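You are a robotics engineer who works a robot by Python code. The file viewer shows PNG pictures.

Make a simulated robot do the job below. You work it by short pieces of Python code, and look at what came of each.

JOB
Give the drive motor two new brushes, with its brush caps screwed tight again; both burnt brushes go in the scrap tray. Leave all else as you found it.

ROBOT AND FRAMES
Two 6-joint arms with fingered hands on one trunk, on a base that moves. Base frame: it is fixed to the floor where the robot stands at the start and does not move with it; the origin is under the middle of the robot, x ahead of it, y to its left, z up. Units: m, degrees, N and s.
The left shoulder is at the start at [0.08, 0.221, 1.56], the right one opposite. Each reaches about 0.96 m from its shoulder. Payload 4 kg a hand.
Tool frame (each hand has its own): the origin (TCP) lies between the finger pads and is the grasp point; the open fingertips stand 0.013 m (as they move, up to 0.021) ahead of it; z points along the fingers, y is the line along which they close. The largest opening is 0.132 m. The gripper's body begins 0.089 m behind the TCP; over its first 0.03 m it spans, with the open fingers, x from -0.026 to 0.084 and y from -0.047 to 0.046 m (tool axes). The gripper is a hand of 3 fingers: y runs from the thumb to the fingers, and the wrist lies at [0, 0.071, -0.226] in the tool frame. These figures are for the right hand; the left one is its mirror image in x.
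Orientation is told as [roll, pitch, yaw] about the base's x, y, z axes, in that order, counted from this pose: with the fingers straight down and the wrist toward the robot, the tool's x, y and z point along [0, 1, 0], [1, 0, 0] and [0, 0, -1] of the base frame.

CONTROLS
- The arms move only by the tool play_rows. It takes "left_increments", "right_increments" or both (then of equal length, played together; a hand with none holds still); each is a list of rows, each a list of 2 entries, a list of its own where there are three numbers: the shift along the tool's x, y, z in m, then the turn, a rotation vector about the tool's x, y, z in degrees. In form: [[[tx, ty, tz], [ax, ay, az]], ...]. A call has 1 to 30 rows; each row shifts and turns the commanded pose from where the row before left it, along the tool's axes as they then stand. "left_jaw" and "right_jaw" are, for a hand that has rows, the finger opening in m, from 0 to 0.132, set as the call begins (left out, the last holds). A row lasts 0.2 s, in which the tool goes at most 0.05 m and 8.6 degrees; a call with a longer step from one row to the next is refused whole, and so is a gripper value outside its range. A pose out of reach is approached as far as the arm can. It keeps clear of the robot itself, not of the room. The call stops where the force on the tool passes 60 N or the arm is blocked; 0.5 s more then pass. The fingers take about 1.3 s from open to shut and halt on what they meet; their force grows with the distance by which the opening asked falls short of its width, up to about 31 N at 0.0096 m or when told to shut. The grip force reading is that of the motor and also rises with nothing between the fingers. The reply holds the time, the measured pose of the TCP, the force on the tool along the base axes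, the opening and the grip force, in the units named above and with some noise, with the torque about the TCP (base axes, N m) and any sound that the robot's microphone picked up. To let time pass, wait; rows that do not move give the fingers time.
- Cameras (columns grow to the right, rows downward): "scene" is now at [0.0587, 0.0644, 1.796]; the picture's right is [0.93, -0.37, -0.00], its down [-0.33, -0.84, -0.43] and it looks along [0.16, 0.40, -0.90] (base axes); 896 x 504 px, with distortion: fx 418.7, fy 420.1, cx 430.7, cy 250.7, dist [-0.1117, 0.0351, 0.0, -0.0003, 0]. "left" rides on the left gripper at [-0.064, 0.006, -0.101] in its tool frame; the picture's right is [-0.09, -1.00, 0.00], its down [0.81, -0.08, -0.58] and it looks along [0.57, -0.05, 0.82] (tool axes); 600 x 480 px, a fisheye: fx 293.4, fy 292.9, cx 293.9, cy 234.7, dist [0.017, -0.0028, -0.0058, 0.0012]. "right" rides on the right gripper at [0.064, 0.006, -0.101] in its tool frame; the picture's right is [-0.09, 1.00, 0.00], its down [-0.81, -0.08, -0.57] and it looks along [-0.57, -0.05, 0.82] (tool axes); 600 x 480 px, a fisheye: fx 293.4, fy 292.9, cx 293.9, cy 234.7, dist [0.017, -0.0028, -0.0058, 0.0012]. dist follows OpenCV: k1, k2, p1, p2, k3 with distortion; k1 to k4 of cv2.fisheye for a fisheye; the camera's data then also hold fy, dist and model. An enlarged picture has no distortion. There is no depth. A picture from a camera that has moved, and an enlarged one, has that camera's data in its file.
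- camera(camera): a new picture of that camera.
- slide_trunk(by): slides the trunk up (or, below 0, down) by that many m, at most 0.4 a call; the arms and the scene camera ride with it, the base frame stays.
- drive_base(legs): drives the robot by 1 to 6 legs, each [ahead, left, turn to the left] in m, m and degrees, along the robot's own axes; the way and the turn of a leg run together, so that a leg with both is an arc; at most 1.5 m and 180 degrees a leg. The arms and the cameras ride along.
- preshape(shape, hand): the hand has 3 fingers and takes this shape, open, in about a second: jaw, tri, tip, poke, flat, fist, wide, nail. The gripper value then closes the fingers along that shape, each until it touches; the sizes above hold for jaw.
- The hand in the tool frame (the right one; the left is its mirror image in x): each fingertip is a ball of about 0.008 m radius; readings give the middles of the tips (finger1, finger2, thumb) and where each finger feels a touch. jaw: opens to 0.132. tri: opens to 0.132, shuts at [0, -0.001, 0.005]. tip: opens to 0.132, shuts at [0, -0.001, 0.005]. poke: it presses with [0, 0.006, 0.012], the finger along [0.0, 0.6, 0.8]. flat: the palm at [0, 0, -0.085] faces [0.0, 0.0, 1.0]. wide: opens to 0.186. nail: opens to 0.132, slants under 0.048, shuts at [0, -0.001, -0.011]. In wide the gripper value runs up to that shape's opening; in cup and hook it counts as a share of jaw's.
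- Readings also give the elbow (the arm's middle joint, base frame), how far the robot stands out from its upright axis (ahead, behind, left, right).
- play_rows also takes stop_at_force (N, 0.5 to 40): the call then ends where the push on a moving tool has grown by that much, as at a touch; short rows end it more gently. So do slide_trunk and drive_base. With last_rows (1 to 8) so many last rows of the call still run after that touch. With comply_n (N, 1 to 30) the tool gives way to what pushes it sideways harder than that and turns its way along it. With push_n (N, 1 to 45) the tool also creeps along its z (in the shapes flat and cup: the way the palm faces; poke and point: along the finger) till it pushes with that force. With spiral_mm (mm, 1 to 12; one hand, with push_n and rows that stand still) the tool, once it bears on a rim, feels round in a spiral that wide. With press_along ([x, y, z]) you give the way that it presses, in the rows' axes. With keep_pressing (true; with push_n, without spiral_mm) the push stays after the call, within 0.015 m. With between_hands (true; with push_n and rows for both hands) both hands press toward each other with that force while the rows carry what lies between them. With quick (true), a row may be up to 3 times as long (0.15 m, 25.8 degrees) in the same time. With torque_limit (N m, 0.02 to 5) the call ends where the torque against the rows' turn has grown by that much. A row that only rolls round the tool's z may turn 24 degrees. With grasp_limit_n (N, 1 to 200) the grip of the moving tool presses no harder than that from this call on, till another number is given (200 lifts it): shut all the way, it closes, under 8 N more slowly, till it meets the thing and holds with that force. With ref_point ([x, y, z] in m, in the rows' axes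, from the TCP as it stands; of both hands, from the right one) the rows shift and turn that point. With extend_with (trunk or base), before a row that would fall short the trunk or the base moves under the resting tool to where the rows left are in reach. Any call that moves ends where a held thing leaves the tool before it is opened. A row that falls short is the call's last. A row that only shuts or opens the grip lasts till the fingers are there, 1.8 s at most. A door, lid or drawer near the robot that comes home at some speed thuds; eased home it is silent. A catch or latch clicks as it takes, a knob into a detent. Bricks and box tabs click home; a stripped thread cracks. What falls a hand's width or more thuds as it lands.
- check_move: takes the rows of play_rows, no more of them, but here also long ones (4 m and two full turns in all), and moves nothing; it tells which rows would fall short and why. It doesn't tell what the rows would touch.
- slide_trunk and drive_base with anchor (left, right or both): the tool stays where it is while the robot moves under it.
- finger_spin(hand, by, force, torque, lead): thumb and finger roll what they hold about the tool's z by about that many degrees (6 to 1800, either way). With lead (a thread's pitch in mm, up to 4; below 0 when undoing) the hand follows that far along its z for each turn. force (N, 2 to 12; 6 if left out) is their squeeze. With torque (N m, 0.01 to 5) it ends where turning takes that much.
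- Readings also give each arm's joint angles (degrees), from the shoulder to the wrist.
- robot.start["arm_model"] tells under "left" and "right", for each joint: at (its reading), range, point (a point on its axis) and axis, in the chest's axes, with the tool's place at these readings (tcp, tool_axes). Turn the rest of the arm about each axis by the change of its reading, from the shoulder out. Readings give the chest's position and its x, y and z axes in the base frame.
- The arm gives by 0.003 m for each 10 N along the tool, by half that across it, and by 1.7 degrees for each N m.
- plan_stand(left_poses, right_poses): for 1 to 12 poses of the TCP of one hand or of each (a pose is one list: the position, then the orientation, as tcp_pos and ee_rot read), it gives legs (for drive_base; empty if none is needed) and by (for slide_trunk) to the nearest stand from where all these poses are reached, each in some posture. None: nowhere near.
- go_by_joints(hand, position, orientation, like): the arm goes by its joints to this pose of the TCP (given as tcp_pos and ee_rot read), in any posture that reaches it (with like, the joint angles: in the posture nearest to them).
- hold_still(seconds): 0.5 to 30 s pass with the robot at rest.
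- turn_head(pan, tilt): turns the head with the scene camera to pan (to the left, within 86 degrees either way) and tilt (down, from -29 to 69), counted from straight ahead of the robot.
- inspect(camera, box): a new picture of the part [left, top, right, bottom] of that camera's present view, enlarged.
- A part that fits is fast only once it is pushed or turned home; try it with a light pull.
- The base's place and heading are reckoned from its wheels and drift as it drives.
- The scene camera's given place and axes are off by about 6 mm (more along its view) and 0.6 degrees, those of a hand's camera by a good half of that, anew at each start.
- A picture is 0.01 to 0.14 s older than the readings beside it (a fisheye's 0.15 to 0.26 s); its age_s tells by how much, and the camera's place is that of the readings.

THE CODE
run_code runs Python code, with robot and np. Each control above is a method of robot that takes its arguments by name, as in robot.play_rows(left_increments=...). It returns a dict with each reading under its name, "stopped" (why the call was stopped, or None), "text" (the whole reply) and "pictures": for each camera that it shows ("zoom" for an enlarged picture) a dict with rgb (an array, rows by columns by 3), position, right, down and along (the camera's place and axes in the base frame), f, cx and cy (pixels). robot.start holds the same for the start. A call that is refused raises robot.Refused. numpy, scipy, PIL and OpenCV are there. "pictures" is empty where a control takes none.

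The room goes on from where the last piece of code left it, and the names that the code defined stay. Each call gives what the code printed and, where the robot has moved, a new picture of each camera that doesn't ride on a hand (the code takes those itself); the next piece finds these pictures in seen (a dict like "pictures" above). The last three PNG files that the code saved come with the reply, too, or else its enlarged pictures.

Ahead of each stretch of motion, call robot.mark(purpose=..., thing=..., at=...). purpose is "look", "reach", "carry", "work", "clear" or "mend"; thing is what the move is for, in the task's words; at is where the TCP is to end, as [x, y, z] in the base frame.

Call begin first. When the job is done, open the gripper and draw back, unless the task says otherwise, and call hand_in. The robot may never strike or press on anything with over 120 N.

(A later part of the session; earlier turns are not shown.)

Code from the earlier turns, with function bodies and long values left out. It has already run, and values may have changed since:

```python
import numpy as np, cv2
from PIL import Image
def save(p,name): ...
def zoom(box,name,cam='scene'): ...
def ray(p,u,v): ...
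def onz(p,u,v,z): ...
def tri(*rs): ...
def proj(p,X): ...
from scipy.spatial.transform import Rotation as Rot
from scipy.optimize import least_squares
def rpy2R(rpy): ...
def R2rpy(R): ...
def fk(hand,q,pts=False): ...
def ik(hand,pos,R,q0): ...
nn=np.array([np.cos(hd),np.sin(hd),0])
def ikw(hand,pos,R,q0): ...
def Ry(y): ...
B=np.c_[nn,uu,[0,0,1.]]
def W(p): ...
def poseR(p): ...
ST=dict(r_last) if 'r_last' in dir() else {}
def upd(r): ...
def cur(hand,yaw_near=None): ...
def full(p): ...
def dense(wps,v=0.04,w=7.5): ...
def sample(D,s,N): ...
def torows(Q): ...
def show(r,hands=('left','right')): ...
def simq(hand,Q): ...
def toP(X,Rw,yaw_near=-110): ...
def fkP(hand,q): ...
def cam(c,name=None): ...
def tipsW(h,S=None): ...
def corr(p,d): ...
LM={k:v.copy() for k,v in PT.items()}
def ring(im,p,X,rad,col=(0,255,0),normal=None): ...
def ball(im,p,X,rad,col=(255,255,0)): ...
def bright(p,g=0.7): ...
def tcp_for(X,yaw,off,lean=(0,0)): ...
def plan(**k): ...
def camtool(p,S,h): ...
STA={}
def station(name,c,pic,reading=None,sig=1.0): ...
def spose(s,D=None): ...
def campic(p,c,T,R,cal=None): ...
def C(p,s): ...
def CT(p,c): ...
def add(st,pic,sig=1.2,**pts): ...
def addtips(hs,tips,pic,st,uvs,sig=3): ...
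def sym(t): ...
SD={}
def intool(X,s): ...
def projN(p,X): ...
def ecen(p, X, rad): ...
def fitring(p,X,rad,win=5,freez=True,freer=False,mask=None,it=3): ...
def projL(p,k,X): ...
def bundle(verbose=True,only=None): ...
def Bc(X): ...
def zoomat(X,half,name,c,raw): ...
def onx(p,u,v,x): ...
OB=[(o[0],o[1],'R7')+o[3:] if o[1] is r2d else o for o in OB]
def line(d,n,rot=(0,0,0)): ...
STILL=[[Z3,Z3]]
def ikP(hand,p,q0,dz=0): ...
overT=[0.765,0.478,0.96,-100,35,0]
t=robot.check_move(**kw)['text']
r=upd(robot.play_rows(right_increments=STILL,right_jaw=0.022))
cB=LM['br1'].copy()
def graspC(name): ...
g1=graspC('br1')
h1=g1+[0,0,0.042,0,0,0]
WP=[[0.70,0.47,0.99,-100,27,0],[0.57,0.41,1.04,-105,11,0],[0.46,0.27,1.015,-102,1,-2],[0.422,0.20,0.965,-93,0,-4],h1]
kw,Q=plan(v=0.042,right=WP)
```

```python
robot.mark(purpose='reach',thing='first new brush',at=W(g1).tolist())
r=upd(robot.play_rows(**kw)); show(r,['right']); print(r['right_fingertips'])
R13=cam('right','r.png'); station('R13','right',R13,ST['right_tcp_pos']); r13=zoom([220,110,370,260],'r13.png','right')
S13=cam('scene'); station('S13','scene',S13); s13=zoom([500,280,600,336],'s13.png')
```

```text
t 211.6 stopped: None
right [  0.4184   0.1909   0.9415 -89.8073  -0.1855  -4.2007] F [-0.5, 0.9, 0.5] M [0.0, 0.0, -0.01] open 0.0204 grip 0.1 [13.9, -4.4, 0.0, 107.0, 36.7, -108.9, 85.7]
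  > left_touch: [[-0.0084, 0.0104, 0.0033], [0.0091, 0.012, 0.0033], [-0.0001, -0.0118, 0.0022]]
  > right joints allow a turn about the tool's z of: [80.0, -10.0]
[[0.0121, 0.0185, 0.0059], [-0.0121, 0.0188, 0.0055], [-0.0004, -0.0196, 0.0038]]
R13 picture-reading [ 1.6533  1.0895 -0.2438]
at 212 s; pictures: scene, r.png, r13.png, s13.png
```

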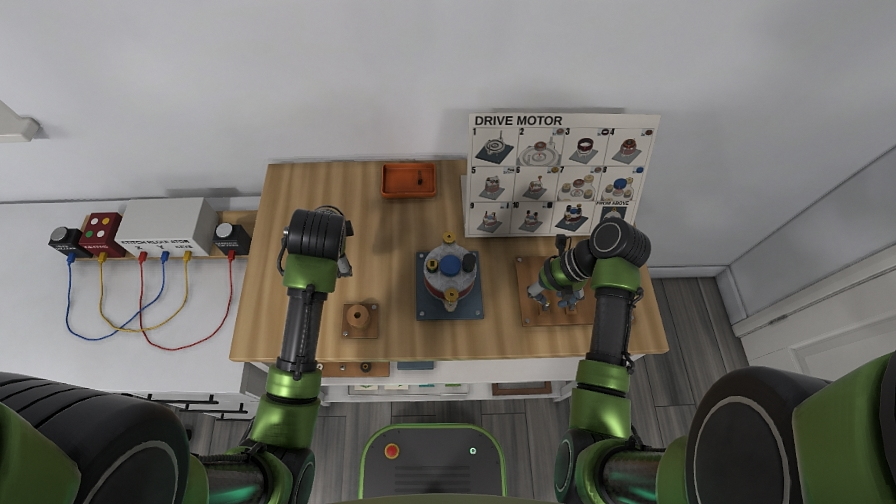

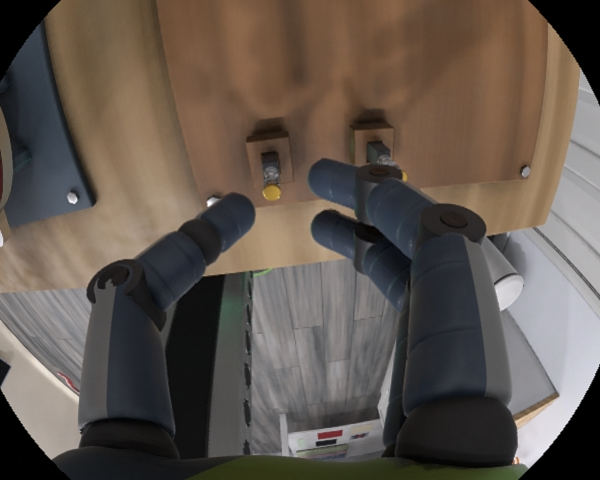

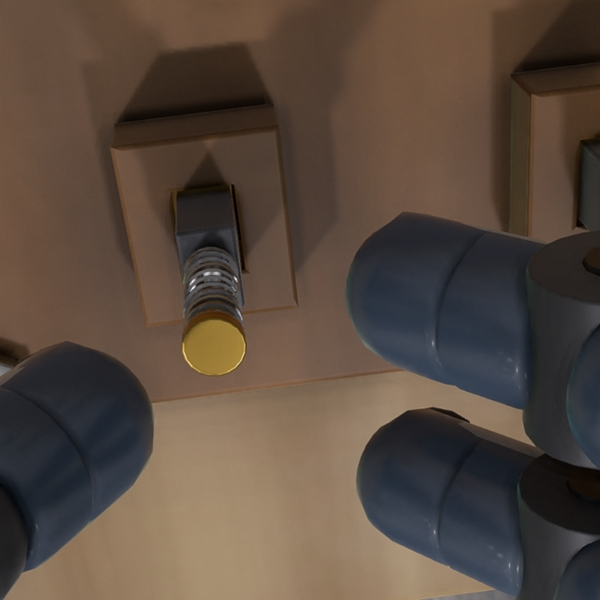

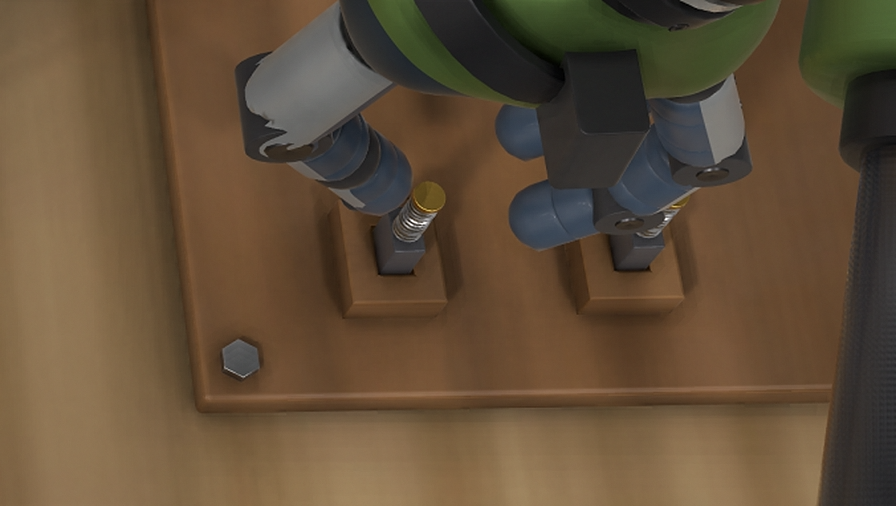

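```python
add('R13',r13,br1=(214,347),k1FL=(111,149),k1NL=(146,325),k1NR=(297,305),c1FL=(176,235),k2FL=(529,95))
add('R13',R13,0.7,scNR=(72.5,198),bdNR=(524.5,171.5))
addtips('R13',sym(ST['right_fingertips']),r13,'R13',[(423,291),(424,475),(74,423)],4)
add('S13',s13,1.5,br1=(429,196),bdNL=(240,357.5),k1NL=(353,304),k1NR=(446,302),k2NL=(589,300),k2NR=(683,297),c1NL=(392,250),c1NR=(425,250))
addtips('R13',sym(ST['right_fingertips']),s13,'S13',[(528,128),(542,216),(376,178)],4)
bundle(only=['R13','S13','br1','br2','c1FL','c1NL','c1NR','k1FL','k1NL'])
cc=(LM['c1FL']+LM['c1NR'])/2; print(Bc(cc))
print('head',intool(LM['br1'],'R13'),'carbon top',intool(cc,'R13'),toP(*spose('R13')))
p=C(r13,'R13')
for uv in ((176,235),(234,229),(177,192),(231,187)): print(Bc(onz(p,*uv,0.898)),Bc(onz(p,*uv,0.8833)))
print('board',[Bc(o+d*((LM['k1FL']@nn-o@nn)/(d@nn))) for o,d in [ray(p,116,124)]])
```

```text
cost 106.48307241368323 223
scene [ 0.5657 -4.2973 -7.5062] [ 0.146  -0.2756  0.1209] +- [2.4573 2.4077 1.9473]
left [-0.5142 -0.9708  3.9252] [-0.1414 -0.1073 -0.0317] +- [0.3543 0.3395 0.5847]
right [4.4619 2.6877 4.5574] [0.1172 0.2302 0.2902] +- [0.2938 0.2996 0.5175]
R13 [-0.3192 -0.9539  0.0086] [-0.0496  0.0051 -0.044 ]
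S13 [-0.0641 -0.0062 -0.0278] [ 0.0061 -0.0073  0.0025]
br1 [0.4189 0.1938 0.9221] [0.4838 0.4942 0.6785]
br2 [0.4194 0.1337 0.9218] [0.5406 0.5812 0.7595]
c1FL [0.4246 0.1978 0.8984] [0.5014 0.5064 0.757 ]
c1NL [0.4128 0.1983 0.8985] [0.5485 0.5615 0.8211]
c1NR [0.4128 0.19   0.8992] [0.5559 0.5725 0.8308]
k1FL [0.4327 0.2059 0.8836] [0.4996 0.5043 0.778 ]
k1NL [0.4049 0.2056 0.8837] [0.5094 0.5137 0.7661]
res c2FL S7 [1.8066 0.5381]
res c1NL S13 [-0.6189  1.8037]
res [0.012  0.0186 0.0057] R13 [-1.6976 -1.6405]
[0.4187 0.1939 0.8988]
head [ 0.0002 -0.0048  0.019 ] carbon top [ 0.0002 -0.0068  0.0422] [  0.4187   0.1904   0.9414 -89.825   -0.2027  -4.3972]
[0.4244 0.1978 0.898 ] [0.4189 0.1988 0.8833]
[0.4243 0.1898 0.898 ] [0.4187 0.19   0.8833]
[0.4302 0.1967 0.898 ] [0.4253 0.1976 0.8833]
[0.4301 0.1895 0.898 ] [0.4251 0.1897 0.8833]
board [array([0.4327, 0.2059, 0.8712])]
at 212 s; pictures: none, as the robot has not moved
```

```python
d=intool(cc,'R13')-np.array([0,0.0015,0.0003]); print(d)
r=upd(robot.play_rows(right_increments=line(d,6))); show(r,['right'])
if r['stopped'] is None and abs(r['right_force'][2])<4:
    r=upd(robot.play_rows(right_increments=STILL,right_jaw=0.0,grasp_limit_n=3)); show(r,['right']); print(r['right_fingertips'])
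R14=cam('right'); station('R14','right',R14,ST['right_tcp_pos']); r14=zoom([220,160,350,290],'r14.png','right')
S14=cam('scene'); station('S14','scene',S14); s14=zoom([510,285,590,330],'s14.png')
```

```text
[ 0.0002 -0.0083  0.0419]
t 213.3 stopped: None
right [  0.421    0.1971   0.8988 -89.8073  -0.1855  -4.2007] F [0.5, -0.2, -0.2] M [-0.01, -0.02, 0.03] open 0.0204 grip 0.0 [12.9, -4.7, 0.0, 100.1, 35.5, -102.5, 82.2]
  > left_touch: [[-0.0078, 0.0115, 0.0035], [0.0083, 0.0111, 0.0043], [-0.0004, -0.0122, 0.003]]
  > right joints allow a turn about the tool's z of: [80.0, -20.0]
t 214.8 stopped: None
right [  0.4207   0.197    0.8989 -89.8073  -0.1855  -4.2007] F [0.1, 0.6, 0.4] M [-0.02, 0.01, 0.01] open 0.0032 grip 3.2 [13.0, -4.7, 0.0, 100.1, 35.6, -102.5, 82.1]
  > left_touch: [[-0.0075, 0.0109, 0.0043], [0.0078, 0.0118, 0.0046], [-0.0001, -0.0119, 0.0027]]
  > right_touch: [[0.0047, 0.007, 0.0044], [-0.0076, 0.0064, 0.0054], [0.0014, -0.0058, 0.0104]]
  > right joints allow a turn about the tool's z of: [80.0, -20.0]
[[0.0123, 0.0097, 0.0051], [-0.0119, 0.0112, 0.0056], [0.0002, -0.0093, 0.0039]]
R14 picture-reading [-0.4497  0.7801 -1.3191]
at 215 s; pictures: scene, r14.png, s14.png
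```

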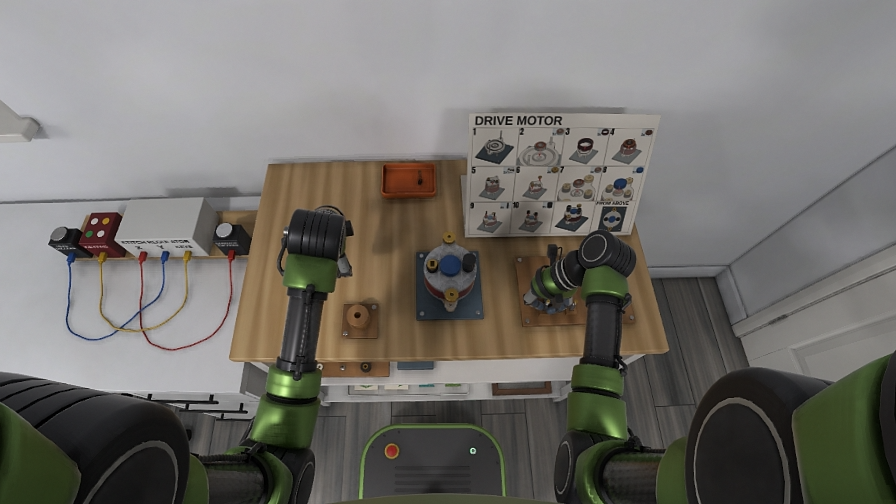

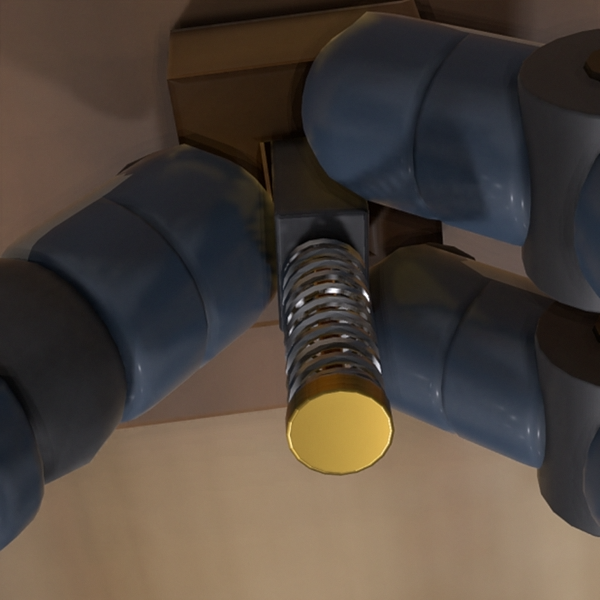

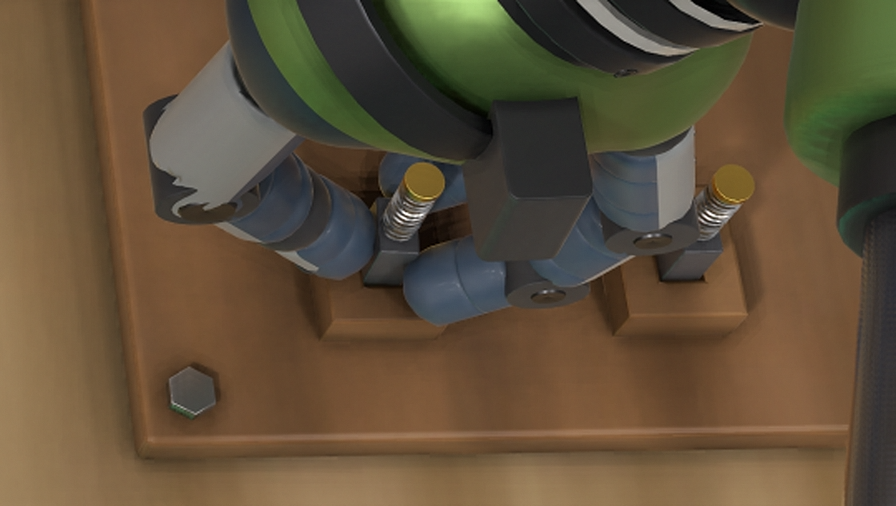

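```python
def wd(h,dB): return rpy2R(ST[h+'_ee_rot']).T@W(dB)     # bench-frame shift in tool axes
robot.mark(purpose='carry',thing='first new brush',at=W([0.487,0.4425,0.992]).tolist())
r=upd(robot.play_rows(right_increments=line(wd('right',[-0.001,0,0.028]),5))); show(r,['right']); print(r['right_fingertips'])
R15=cam('right'); station('R15','right',R15,ST['right_tcp_pos']); r15=zoom([220,140,360,280],'r15.png','right')
S15=cam('scene'); station('S15','scene',S15); s15=zoom([510,280,590,325],'s15.png')
```

```text
t 216.2 stopped: None
right [  0.4185   0.1968   0.9275 -89.8073  -0.1855  -4.2007] F [0.1, 1.3, -0.3] M [0.02, 0.01, 0.0] open 0.0029 grip 3.1 [13.1, -4.6, 0.0, 104.8, 36.3, -106.4, 85.0]
  > left_touch: [[-0.0082, 0.0114, 0.0038], [0.009, 0.0119, 0.0036], [0.0001, -0.0112, 0.003]]
  > right_touch: [[0.0045, 0.0073, 0.005], [-0.0079, 0.0063, 0.0047], [-0.0024, -0.0015, 0.0041]]
  > right joints allow a turn about the tool's z of: [80.0, -10.0]
[[0.0122, 0.0092, 0.0055], [-0.0119, 0.0112, 0.0056], [0.0001, -0.0078, 0.0044]]
R15 picture-reading [ 2.9733  0.4152 -0.4595]
at 216 s; pictures: scene, r15.png, s15.png
```

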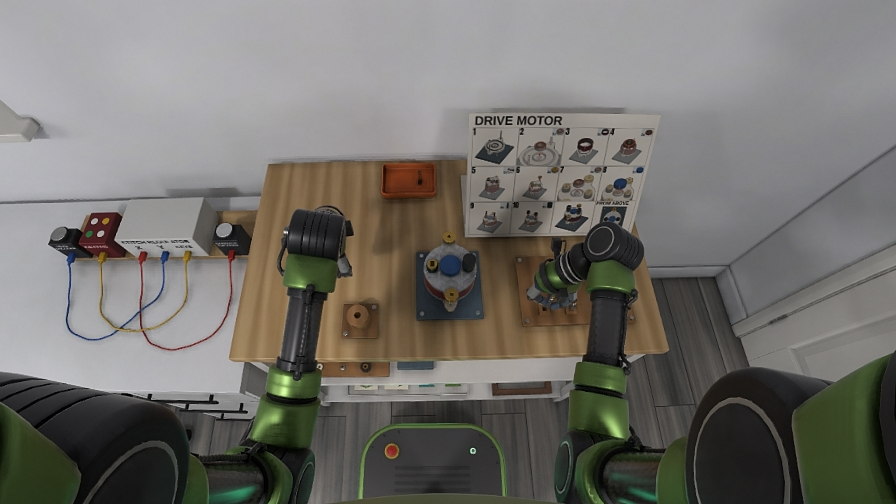

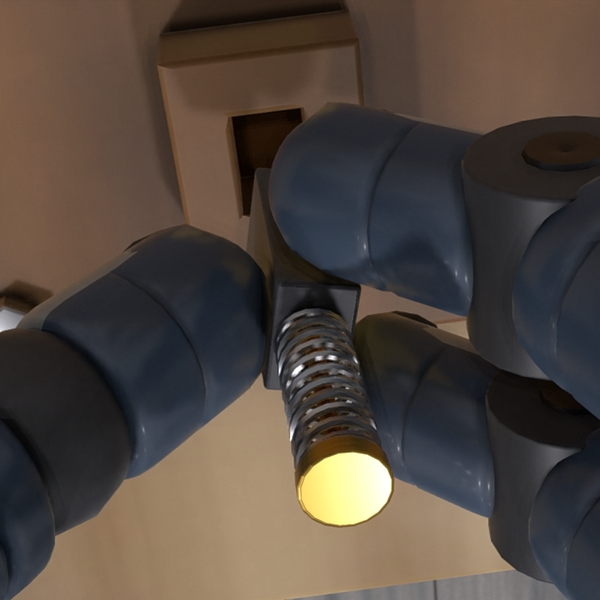

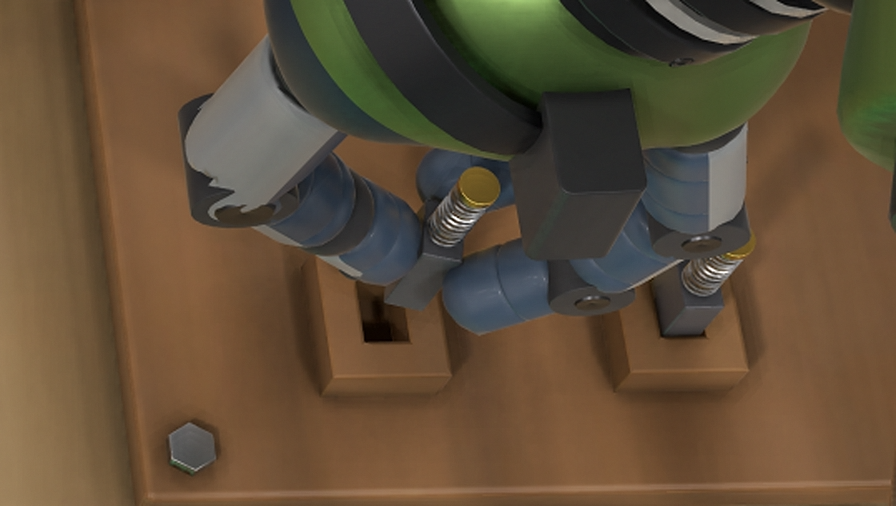

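```python
BL=0.027
def bpts(L=None):
    L=L or BL; d={'head':np.array([0,0,0.0236])}
    for a,sa in (('F',1),('N',-1)):
        for b,sb in (('L',1),('R',-1)):
            d['t'+a+b]=np.array([sa*0.00595,sb*0.004,0]); d['b'+a+b]=np.array([sa*0.00595,sb*0.004,-L])
    return d
RB0=poseR([0,0,0,-90]).T@B     # brush axes in tool frame, nominal
def fit_brush(hs,views,x0=None,freeL=True,lever=0.001):
    T,R=spose(hs)
    def f(x):
        Rb=Rot.from_rotvec(x[3:6]).as_matrix()@RB0; P=bpts(x[6]); res=[]
        for i,(pic,s,pts) in enumerate(views):
            p=C(pic,s); off=x[7+3*i:10+3*i]; res.append(off/(1e-5 if s==hs else lever))
            for k,uv in pts.items(): res.append((proj(p,T+R@(x[:3]+Rb@P[k])+off)-uv[:2])/(uv[2] if len(uv)>2 else 1.5))
        res.append([(x[6]-BL)/(0.002 if freeL else 1e-5)]); return np.concatenate(res)
    s=least_squares(f,np.r_[0,0.002,0,0,0,0,BL,np.zeros(3*len(views))],x_scale=1e-3); x=s.x
    sd=np.sqrt(np.diag(np.linalg.inv(s.jac.T@s.jac))); Rb=Rot.from_rotvec(x[3:6]).as_matrix()@RB0
    print('pos',x[:3]*1e3,'rot',np.degrees(x[3:6]),'L',x[6],'+-',sd[:3]*1e3,np.degrees(sd[3:6]),'cost',round(2*s.cost,1),'off',x[7:]*1e3)
    print('res',np.round(s.fun,1))
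    print('tilt/yaw in bench',Rot.from_matrix(B.T@R@Rb).as_rotvec(degrees=True),'bottom',Bc(T+R@(x[:3]+Rb@[0,0,-x[6]])))
    return x[:3],Rb,x[6]
def drawbrush(im,p,T,R,bp,Rb,L):
    P={k:proj(p,T+R@(bp+Rb@v)) for k,v in bpts(L).items()}
    for a,b in [('FL','FR'),('FR','NR'),('NR','NL'),('NL','FL')]:
        for k1,k2 in (('t'+a,'t'+b),('b'+a,'b'+b),('t'+a,'b'+a)): cv2.line(im,tuple(np.round(P[k1]*16).astype(int)),tuple(np.round(P[k2]*16).astype(int)),(0,255,0),1,cv2.LINE_AA,4)
    ring(im,p,T+R@(bp+Rb@bpts()['head']),.0038,normal=R@Rb[:,2])
bp,Rb,Lb=fit_brush('R15',[(r15,'R15',dict(head=(345,490),tFL=(275,286),tFR=(360,287),tNL=(266,388,3),bFL=(256,169))),(s15,'S15',dict(head=(480,186),tNL=(423,254),tNR=(461,260),bNL=(384,301),bNR=(421,309)))])
im=bright(r15); drawbrush(im,C(r15,'R15'),*spose('R15'),bp,Rb,Lb); Image.fromarray(im).save('o.png')
```

```text
pos [-2.0491  4.1979  0.1411] rot [ 6.5237 -0.0622 11.2148] L 0.02681439299065333 +- [0.4172 0.0957 0.6854] [0.2213 0.3355 0.8804] cost 12.5 off [-0.0001  0.     -0.0001  1.4296 -0.0185  0.5707]
res [-0.   0.  -0.   0.2  0.6  0.8 -1.1 -0.2  0.   0.2  0.5 -0.9 -0.1  1.4
 -0.   0.6 -0.7 -0.7 -1.2 -0.1  0.9  1.  -0.5  0.3  1.5 -0.1 -0.1]
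tilt/yaw in bench [  2.195   -0.0861 -11.0967] bottom [0.4181 0.1934 0.9007]
at 216 s; pictures: o.png
```

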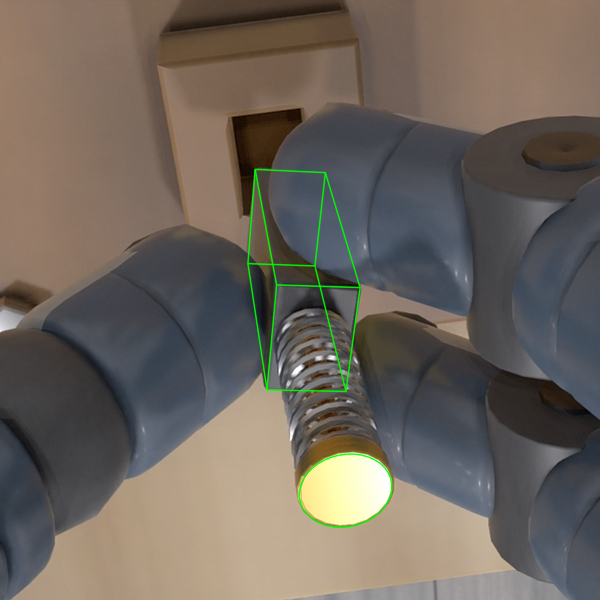

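```python
RS=B@Rot.from_euler('z',0.4,degrees=True).as_matrix()    # slot axes
def tool_for_brush(bottom,bp,Rb,L):
    R=RS@Rb.T; return toP(bottom-R@(bp+Rb@[0,0,-L]),R)
hv=tool_for_brush(LM['holdL']+[0,0,0.007],bp,Rb,Lb); print(hv)
WP=[[0.425,0.225,0.985,-97,0,-4],[0.455,0.32,1.036,-95,0,-5],[0.482,0.415,1.034,hv[3]-3,hv[4],hv[5]],hv]
kw,Q=plan(v=0.035,right=WP)
for o in simq('right',Q['right']): print(o)
t=robot.check_move(**kw)['text']; print(t)
if t.startswith('every'):
    r=upd(robot.play_rows(**kw)); show(r,['right']); print(r['right_fingertips'])
    R16=cam('right'); station('R16','right',R16,ST['right_tcp_pos']); r16=zoom([220,120,370,270],'r16.png','right')
    S16=cam('scene'); station('S16','scene',S16); s16=zoom([400,235,480,280],'s16.png')
    L16=cam('left'); station('L16','left',L16,ST['left_tcp_pos']); l16=zoomat(LM['holdL']+[0,0,.015],50,'l16.png','left',L16)
```

```text
[  0.4882   0.4471   1.0086 -78.3731   0.7441  -6.471 ]
([0.419, 0.197, 0.928, -89.807, -0.186, -4.201], [12, -4, 105, 36, -106, 86], 0.0)
([0.419, 0.199, 0.934, -90.787, -0.161, -4.158], [12, -5, 106, 36, -106, 87], 0.0)
([0.42, 0.206, 0.953, -93.669, -0.087, -4.064], [11, -5, 109, 37, -106, 92], 0.0)
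([0.424, 0.222, 0.981, -96.919, -0.002, -4.001], [8, -5, 114, 38, -106, 100], 0.0)
([0.431, 0.245, 1.004, -96.836, 0.0, -4.111], [4, -3, 116, 38, -107, 105], 0.0)
([0.44, 0.272, 1.022, -96.352, 0.0, -4.397], [0, -1, 117, 37, -107, 110], 0.0)
([0.449, 0.302, 1.034, -95.589, 0.0, -4.77], [-5, 1, 117, 36, -107, 114], 0.0)
([0.459, 0.334, 1.036, -94.019, 0.044, -5.206], [-10, 4, 114, 35, -106, 117], 0.0)
([0.469, 0.366, 1.036, -89.365, 0.343, -5.824], [-14, 7, 111, 34, -105, 116], 0.0)
([0.478, 0.398, 1.035, -83.763, 0.67, -6.359], [-18, 10, 106, 34, -106, 114], 0.0)
([0.485, 0.429, 1.028, -79.958, 0.744, -6.471], [-22, 13, 101, 34, -104, 113], 0.0)
([0.487, 0.443, 1.014, -78.715, 0.744, -6.471], [-23, 14, 98, 34, -102, 112], 0.0)
([0.488, 0.447, 1.009, -78.373, 0.744, -6.471], [-24, 14, 97, 33, -101, 111], 0.0)
every row is in reach
right fingertips at the last pose, as now bent (base frame): [[0.356, 0.565, 1.004], [0.336, 0.552, 1.005], [0.338, 0.574, 1.003]]
t 219.0 stopped: None
right [  0.4898   0.4454   1.0085 -78.3112   1.1016  -6.3076] F [0.5, -0.4, -0.2] M [-0.01, 0.01, 0.0] open 0.0026 grip 3.1 [-23.4, 13.1, 0.0, 97.8, 33.7, -101.5, 111.0]
  > left_touch: [[-0.0072, 0.0113, 0.0042], [0.0089, 0.012, 0.0036], [0.0001, -0.0114, 0.003]]
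  > right_touch: [[0.0048, 0.0074, 0.004], [-0.0074, 0.0061, 0.004], [-0.0021, -0.0006, 0.0044]]
  > right joints allow a turn about the tool's z of: [60.0, -20.0]
[[0.0126, 0.008, 0.0045], [-0.0119, 0.0112, 0.0056], [0.0001, -0.0078, 0.0044]]
R16 picture-reading [-1.0744  2.5435 -0.2885]
L16 picture-reading [-0.4433 -0.0333  1.0563]
at 219 s; pictures: scene, r16.png, s16.png, l16.png
```

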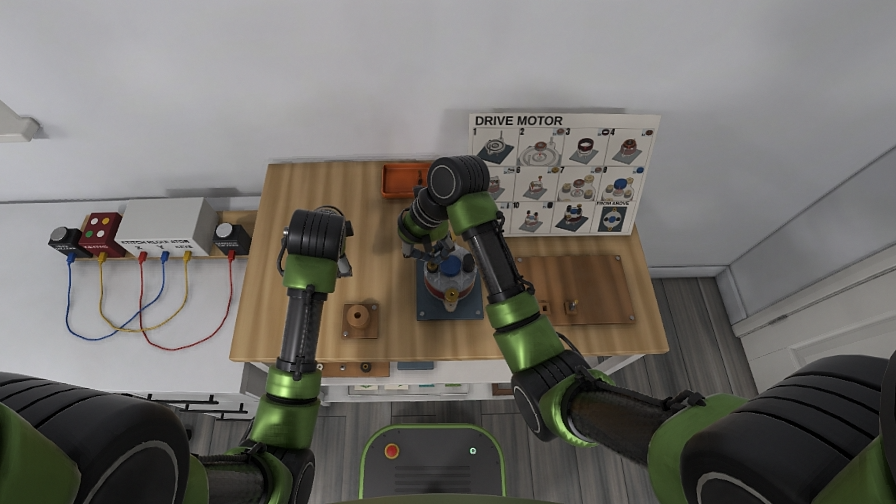

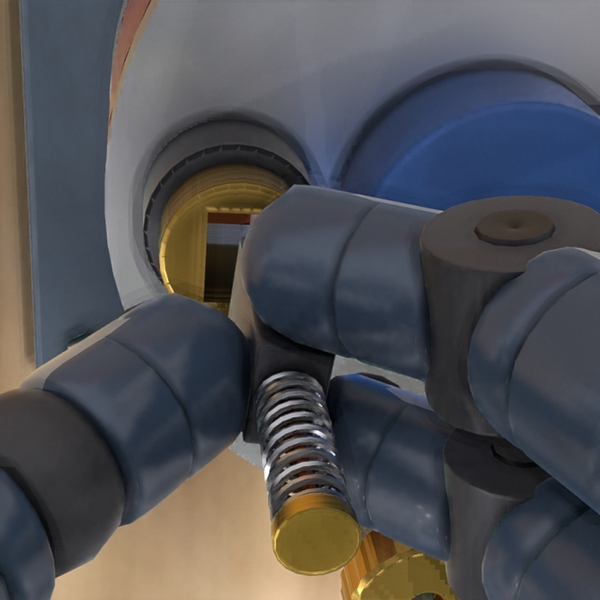

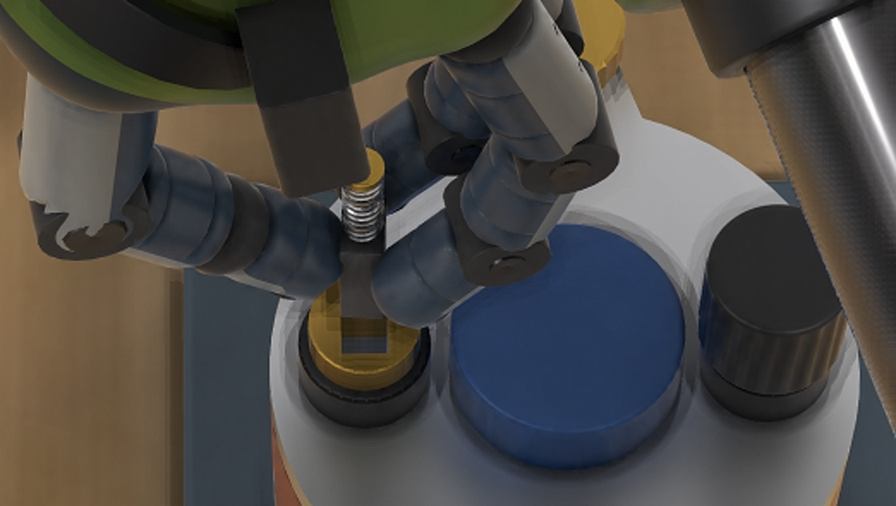

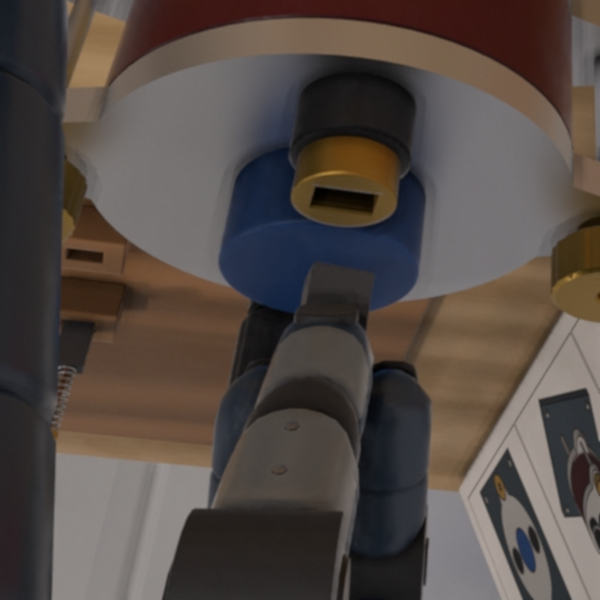

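```python
l16b=zoomat(LM['holdL']+[0,0,.012],24,'l16b.png','left',L16); Image.fromarray(bright(l16b,0.55)).save('l16b.png')
s16b=zoom([412,246,456,271],'s16b.png'); Image.fromarray(bright(s16b,0.55)).save('s16b.png')
r16b=zoom([245,150,335,240],'r16b.png','right'); Image.fromarray(bright(r16b,0.5)).save('r16b.png')
print(l16b['f'],s16b['f'],r16b['f'],Bc(L16['position']))
```

```text
2238.2 5819.4 1886.2 [0.4646 0.6891 1.1009]
at 219 s; pictures: l16b.png, s16b.png, r16b.png
```

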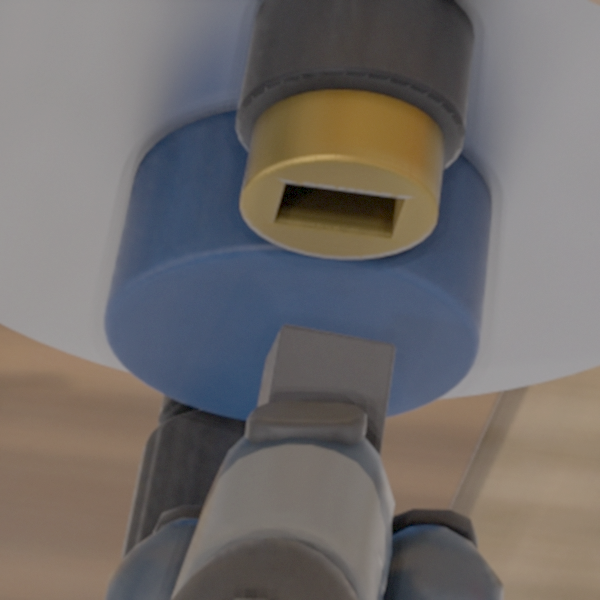

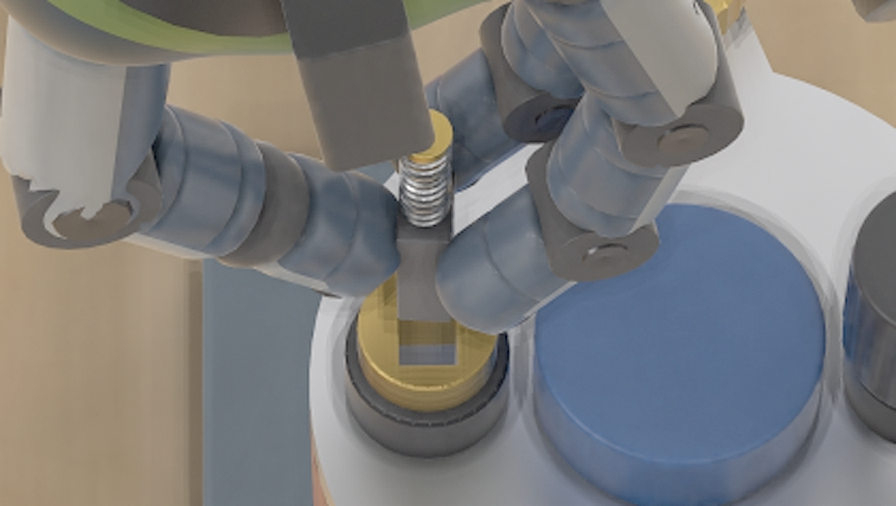

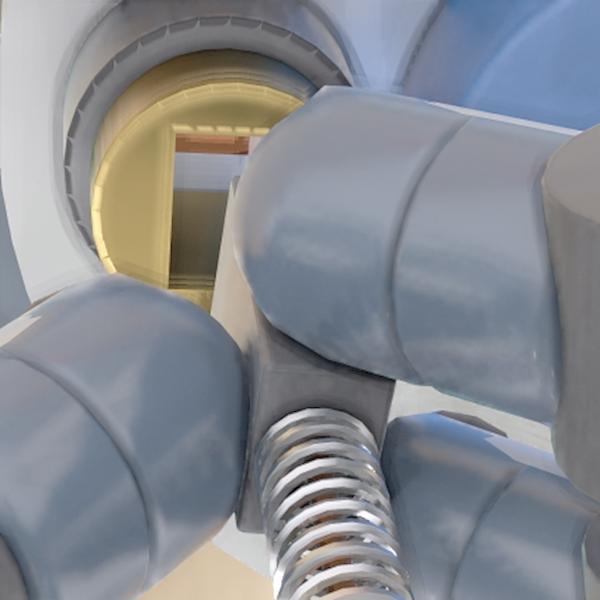

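```python
add('L16',l16b,1.5,slNL=(286,184),slFL=(404,199),slNR=(276,224),slFR=(393,236),holdL=(339,206))
add('L16',l16,blue=(321,269))
add('S16',s16b,1.5,slNL=(399,365),slNR=(456,365))
add('S16',s16,1.5,blue=(567,332),capR=(777,268))
add('R16',r16b,2,slFL=(175,133),slNL=(169,291))
OB=[o for o in OB if not(o[0]=='capR' and o[2]=='S16')]
bundle(only=['R16','S16','L16','holdL','slFL','slFR','slNL','slNR'])
V16=[(r16b,'R16',dict(bFL=(234,177,2),tFL=(262,370,2),tFR=(395,379,2),tNL=(238,530,3))),(r16,'R16',dict(head=(316,539))),
 (s16b,'S16',dict(bNL=(399,320),bNR=(454,320),tNL=(398,230),tNR=(453,229),head=(426,134,3))),(l16b,'L16',dict(bNL=(282,325),bFL=(395,344)))]
bp,Rb,Lb=fit_brush('R16',V16,lever=0.0002)
print(Bc(LM['holdL']))
```

```text
cost 138.0670039052065 245
scene [ 0.0718 -5.1116 -7.8715] [ 0.1114 -0.2672  0.1334] +- [2.4247 2.3809 1.9122]
left [-0.3797 -0.8798  3.9143] [-0.0782 -0.1373  0.0066] +- [0.3513 0.3326 0.5746]
right [4.5141 2.731  4.7119] [0.1283 0.226  0.2838] +- [0.2926 0.2988 0.5123]
L16 [-0.3167  0.3334 -0.3519] [ 0.0741  0.044  -0.1107]
R16 [-0.9045 -2.5364  0.8003] [-0.0463  0.0161  0.0057]
S16 [0.0158 0.0192 0.0493] [-0.0159 -0.0282  0.057 ]
holdL [0.4872 0.4429 0.975 ] [0.317  0.3906 0.502 ]
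slFL [0.4936 0.4475 0.9754] [0.3154 0.3756 0.5063]
slFR [0.4937 0.4385 0.975 ] [0.3237 0.3908 0.5111]
slNL [0.4808 0.4472 0.9754] [0.3169 0.3829 0.503 ]
slNR [0.4809 0.4385 0.9753] [0.3172 0.3812 0.5038]
res c2FL S7 [1.7908 0.5523]
res slFL R8 [1.882 1.831]
res slNR R8 [-1.764  -1.3427]
res c1NL S13 [-0.6226  1.8045]
res slFL L16 [ 1.8328 -0.3213]
res [0.012  0.0186 0.0057] R13 [-1.7557 -1.7635]
pos [ 0.6141  4.0912 -4.6559] rot [ 5.8705 -1.8322 16.4485] L 0.026590062488907905 +- [0.1181 0.0651 0.2177] [0.191  0.2463 0.5806] cost 168.8 off [ 0.0001 -0.0016  0.0003  0.0018  0.0002 -0.0013 -0.4774  0.9611 -0.104
 -0.2778 -0.3672  0.5188]
res [ 0.  -0.2  0.  -1.6  2.8 -0.1 -4.3  1.9 -0.3 -3.4  2.6  0.2  0.  -0.1
 -0.5  2.8 -2.4  4.8 -0.5  2.1 -2.5  1.4 -0.3  0.8  0.8  1.1  3.7  0.7
 -5.9 -1.4 -1.8  2.6  0.3 -0.   1.4 -1.7 -0.2]
tilt/yaw in bench [-0.6829  1.0934 -4.8784] bottom [0.4889 0.441  0.9877]
[0.4872 0.4429 0.975 ]
at 219 s; pictures: none, as the robot has not moved
```

```python
r=upd(robot.hold_still(seconds=0.5)); show(r,['right'])
R17=cam('right'); station('R17','right',R17,ST['right_tcp_pos']); 
S17=cam('scene'); station('S17','scene',S17)
L17=cam('left'); station('L17','left',L17,ST['left_tcp_pos'])
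def zb(box,name,c='scene',g=0.55):
    p=zoom(box,name,c); Image.fromarray(bright(p,g)).save(name); return p
u,v=proj(L16,LM['holdL']+[0,0,.012]); boxL=[int(u-24),int(v-24),int(u+24),int(v+24)]
l17=zb(boxL,'l17.png','left'); s17=zb([412,246,456,271],'s17.png'); r17=zb([235,155,355,275],'r17.png','right')
```

```text
t 219.5 stopped: None
right [  0.4898   0.4455   1.0086 -78.311    1.0813  -6.2097] F [0.2, 0.5, -0.3] M [0.01, 0.02, 0.01] open 0.0026 grip 3.2 [-23.4, 13.1, 0.0, 97.9, 33.8, -101.4, 111.0]
  > left_touch: [[-0.008, 0.0109, 0.0047], [0.0085, 0.0114, 0.0041], [-0.0003, -0.0124, 0.0026]]
  > right_touch: [[0.005, 0.0067, 0.0039], [-0.0067, 0.0059, 0.0049], [-0.0026, -0.0004, 0.0039]]
R17 picture-reading [-0.1835  0.3303 -0.5676]
L17 picture-reading [-0.1444 -0.2534  1.5668]
at 220 s; pictures: scene, l17.png, s17.png, r17.png
```

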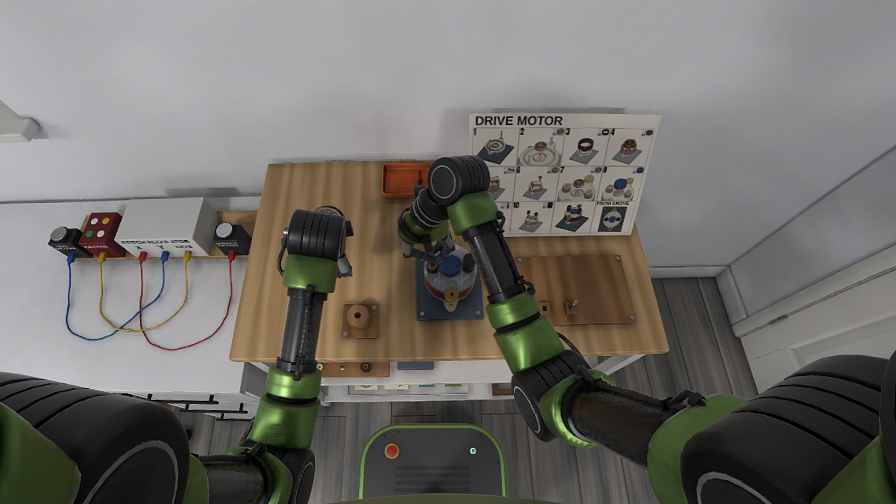

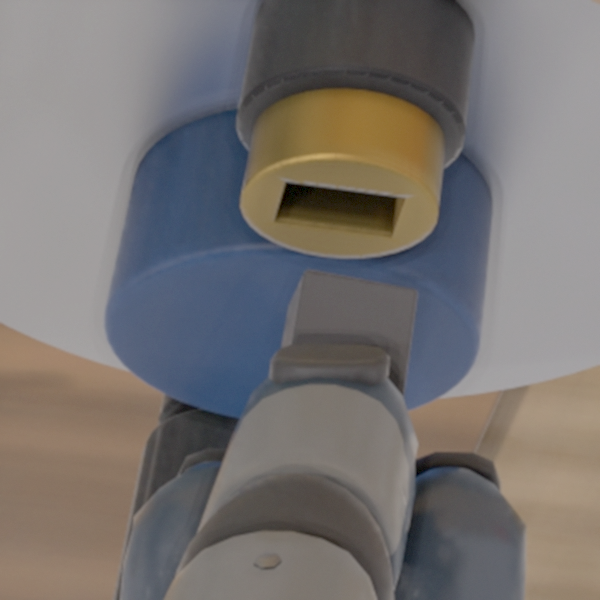

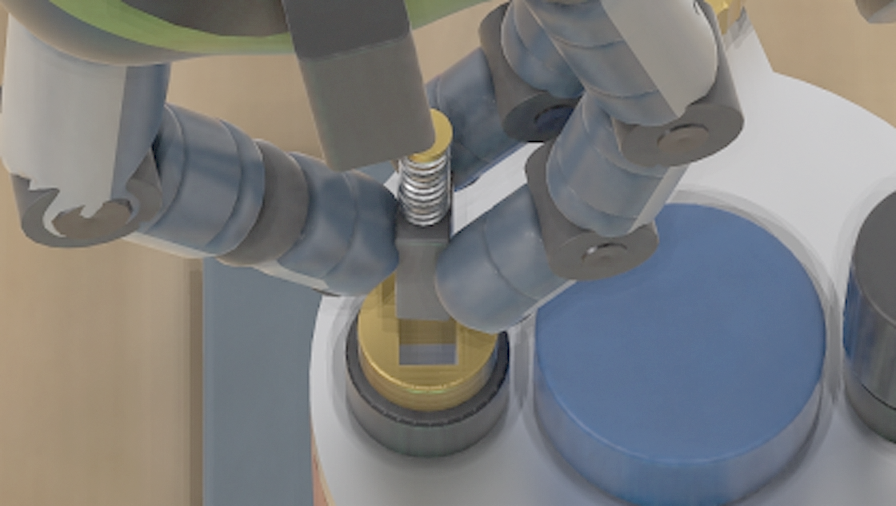

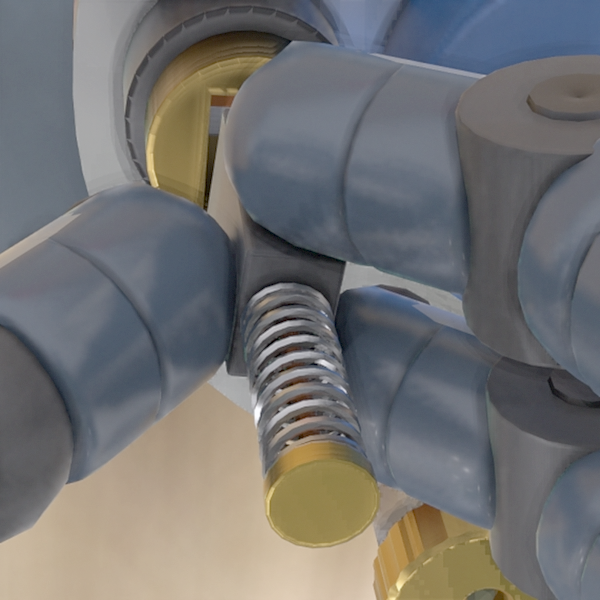

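```python
OB=[o for o in OB if o[2] not in('R16',)]
for s in ('L2','R2','R8','R13','L3','L7'): STA[s]['sig']=0.0016
for s in ('R16','R10','L10','R14','S14','R15','S15','S9','L6'):
    if s in STA and not any(o[2]==s for o in OB): STA.pop(s); SD.pop(s,None)
add('L17',l17,1.5,slNL=(286,183),slFL=(404,198),slNR=(276,223),slFR=(393,235),holdL=(339,205))
add('S17',s17,1.5,slNL=(399,364.5),slNR=(456,364.5),blue=(681,329))
add('R17',r17,2,slFL=(209,105))
bundle(only=['R17','S17','L17','holdL','slFL','slFR','slNL','slNR'])
x,e=fitring(C(r17,'R17'),LM['holdL'],.01055,freez=False,mask=lambda P:(P[:,0]<255)&(P[:,1]<185)); print('holder in R17',Bc(x))
V=[(r17,'R17',dict(bFL=(225,109,2),tFL=(247,252,2),tFR=(346,261,2),tNL=(228,375,3),head=(322,503))),
 (s17,'S17',dict(bNL=(398,319),bNR=(453,319),tNL=(397,230),tNR=(452,229),head=(425,134,3))),(l17,'L17',dict(bNL=(304,271),bFL=(418,291)))]
bp,Rb,Lb=fit_brush('R17',V,lever=0.0002)
print(Bc(LM['holdL']))
```

```text
cost 124.9563140718107 259
scene [ 0.8768 -4.7314 -7.483 ] [ 0.13   -0.2653  0.1324] +- [2.4919 2.4386 2.2301]
left [-0.4828 -0.9324  3.9332] [-0.1139 -0.1444 -0.0003] +- [0.361  0.3424 0.6197]
right [4.4307 2.7304 4.3833] [0.1309 0.2378 0.303 ] +- [0.3058 0.3138 0.5439]
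L17 [-0.3586  0.0762 -0.0125] [ 0.0015  0.0057 -0.0509]
R17 [-0.0499  0.7762 -0.1445] [0.0141 0.0012 0.0014]
S17 [ 0.1028  0.0211 -0.1219] [ 0.04    0.0158 -0.0728]
holdL [0.487  0.4421 0.975 ] [0.3646 0.4469 0.5792]
slFL [0.4934 0.4467 0.9754] [0.3628 0.4316 0.5772]
slFR [0.4935 0.4377 0.975 ] [0.3721 0.4475 0.5855]
slNL [0.4807 0.4463 0.9753] [0.3672 0.4537 0.5834]
slNR [0.4807 0.4377 0.9753] [0.3648 0.4383 0.5811]
res c2FL S7 [1.7982 0.4964]
res slFL R8 [2.2903 2.0763]
res slNR R8 [-1.8174 -1.4207]
res c1NL S13 [-0.6257  1.7871]
res [0.012  0.0186 0.0057] R13 [-1.7215 -1.5972]
holder in R17 [0.4873 0.442  0.975 ]
pos [-0.5827  4.2445 -2.5804] rot [ 5.63   -0.7965 13.8117] L 0.02748035337819734 +- [0.1234 0.0726 0.2231] [0.1911 0.2503 0.6843] cost 55.9 off [ 0.0004  0.001  -0.0006  0.0716 -0.1985  0.0028 -0.2173 -0.2097  0.2457]
res [ 0.   0.1 -0.1 -0.2  1.2  0.  -0.4  1.1 -0.9  0.2  1.5  0.2  0.5  0.4
 -1.   0.   0.9 -1.3  0.1 -0.7 -0.9  1.6 -0.6  2.9 -1.1 -5.  -1.1 -1.
  1.2  0.7  0.8  0.5 -1.6  0.2]
tilt/yaw in bench [-0.7653  0.0936 -2.2152] bottom [0.4901 0.4421 0.9837]
[0.487  0.4421 0.975 ]
at 220 s; pictures: none, as the robot has not moved
```

```python
V=[(r17,'R17',dict(bFL=(225,109,2),tFL=(247,252,2),tFR=(346,261,2),tNL=(228,375,3),head=(322,503))),
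 (s17,'S17',dict(bNL=(398,319),bNR=(453,319),tNL=(397,241,4),tNR=(452,240,4),head=(425,134,3))),(l17,'L17',dict(bNL=(304,271),bFL=(418,291)))]
bp,Rb,Lb=fit_brush('R17',V,lever=0.0002)
ims=[]
for pic,s in ((r17,'R17'),(s17,'S17'),(l17,'L17')):
    im=bright(pic,.55); p=C(pic,s); drawbrush(im,p,*spose('R17'),bp,Rb,Lb)
    q=np.array([proj(p,LM[k]) for k in('slFL','slFR','slNR','slNL')]); cv2.polylines(im,[np.round(q*16).astype(np.int32)],True,(255,0,0),1,cv2.LINE_AA,4)
    ims.append(im[:500,150:550] if s!='S17' else im[:500,230:630])
Image.fromarray(np.hstack(ims)).save('o.png')
```

```text
pos [-1.2811  4.131  -1.0984] rot [ 5.8207  0.5199 13.9662] L 0.025978693430859633 +- [0.1524 0.0757 0.2981] [0.2051 0.3241 0.7263] cost 12.6 off [ 0.0005  0.0006 -0.0005 -0.0188 -0.0831 -0.0209 -0.1667 -0.1684  0.2054]
res [ 0.   0.1 -0.   0.1  2.   0.1 -0.6  0.5 -1.2  0.2  0.2 -0.1  0.8 -0.1
 -0.4 -0.1  0.4 -0.5 -0.4  0.2 -0.2  0.2 -0.1  0.8 -0.6 -0.7 -0.8 -0.8
  1.   0.7 -0.1  0.2 -0.6 -0.5]
tilt/yaw in bench [-0.442  -1.1996 -2.296 ] bottom [0.49   0.4421 0.9838]
at 220 s; pictures: o.png
```

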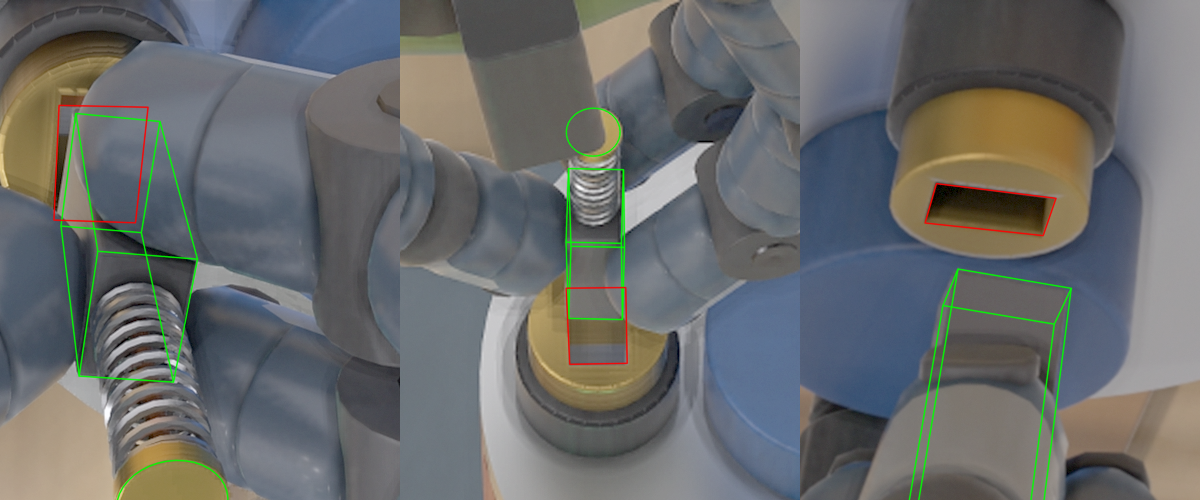

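```python
def relrows(s,target,n):
    a=toP(*spose(s)); k=np.arange(n)+.5; w=np.sin(np.pi*k/n) if n>2 else np.ones(n); c=np.r_[0,np.cumsum(w)/w.sum()]
    return torows([a+(full(target)-a)*t for t in c])
slotL=np.mean([LM[k] for k in('slFL','slFR','slNL','slNR')],0); print(Bc(slotL))
tg=tool_for_brush(slotL+[0,0,0.002],bp,Rb,Lb); print(tg,toP(*spose('R17')))
r=upd(robot.play_rows(right_increments=relrows('R17',tg,3)+STILL*2)); show(r,['right'])
R18=cam('right'); station('R18','right',R18,ST['right_tcp_pos']); 
S18=cam('scene'); station('S18','scene',S18)
L18=cam('left'); station('L18','left',L18,ST['left_tcp_pos'])
l18=zb(boxL,'l18.png','left'); s18=zb([412,246,456,271],'s18.png'); r18=zb([235,155,355,275],'r18.png','right')
```

```text
[0.4871 0.4421 0.9753]
[  0.4873   0.4463   1.0017 -75.6218   0.2324  -5.8248] [  0.4899   0.4465   1.0082 -78.3786   1.1443  -6.2956]
t 220.7 stopped: None
right [  0.4867   0.4469   1.0022 -75.5685   0.0443  -5.7716] F [0.0, -0.4, -0.3] M [0.04, -0.02, 0.02] open 0.0026 grip 3.3 [-23.1, 13.3, 0.0, 96.3, 35.1, -102.6, 108.7]
  > left_touch: [[-0.008, 0.0111, 0.0043], [0.0089, 0.012, 0.0038], [0.0004, -0.0121, 0.0027]]
  > right_touch: [[0.0054, 0.0069, 0.0034], [-0.0071, 0.0057, 0.0043], [-0.0022, -0.0006, 0.0042]]
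  > right joints allow a turn about the tool's z of: [60.0, -20.0]
R18 picture-reading [-0.0082  0.2955 -0.8013]
L18 picture-reading [-0.1297 -0.2416  1.4654]
at 221 s; pictures: scene, l18.png, s18.png, r18.png
```

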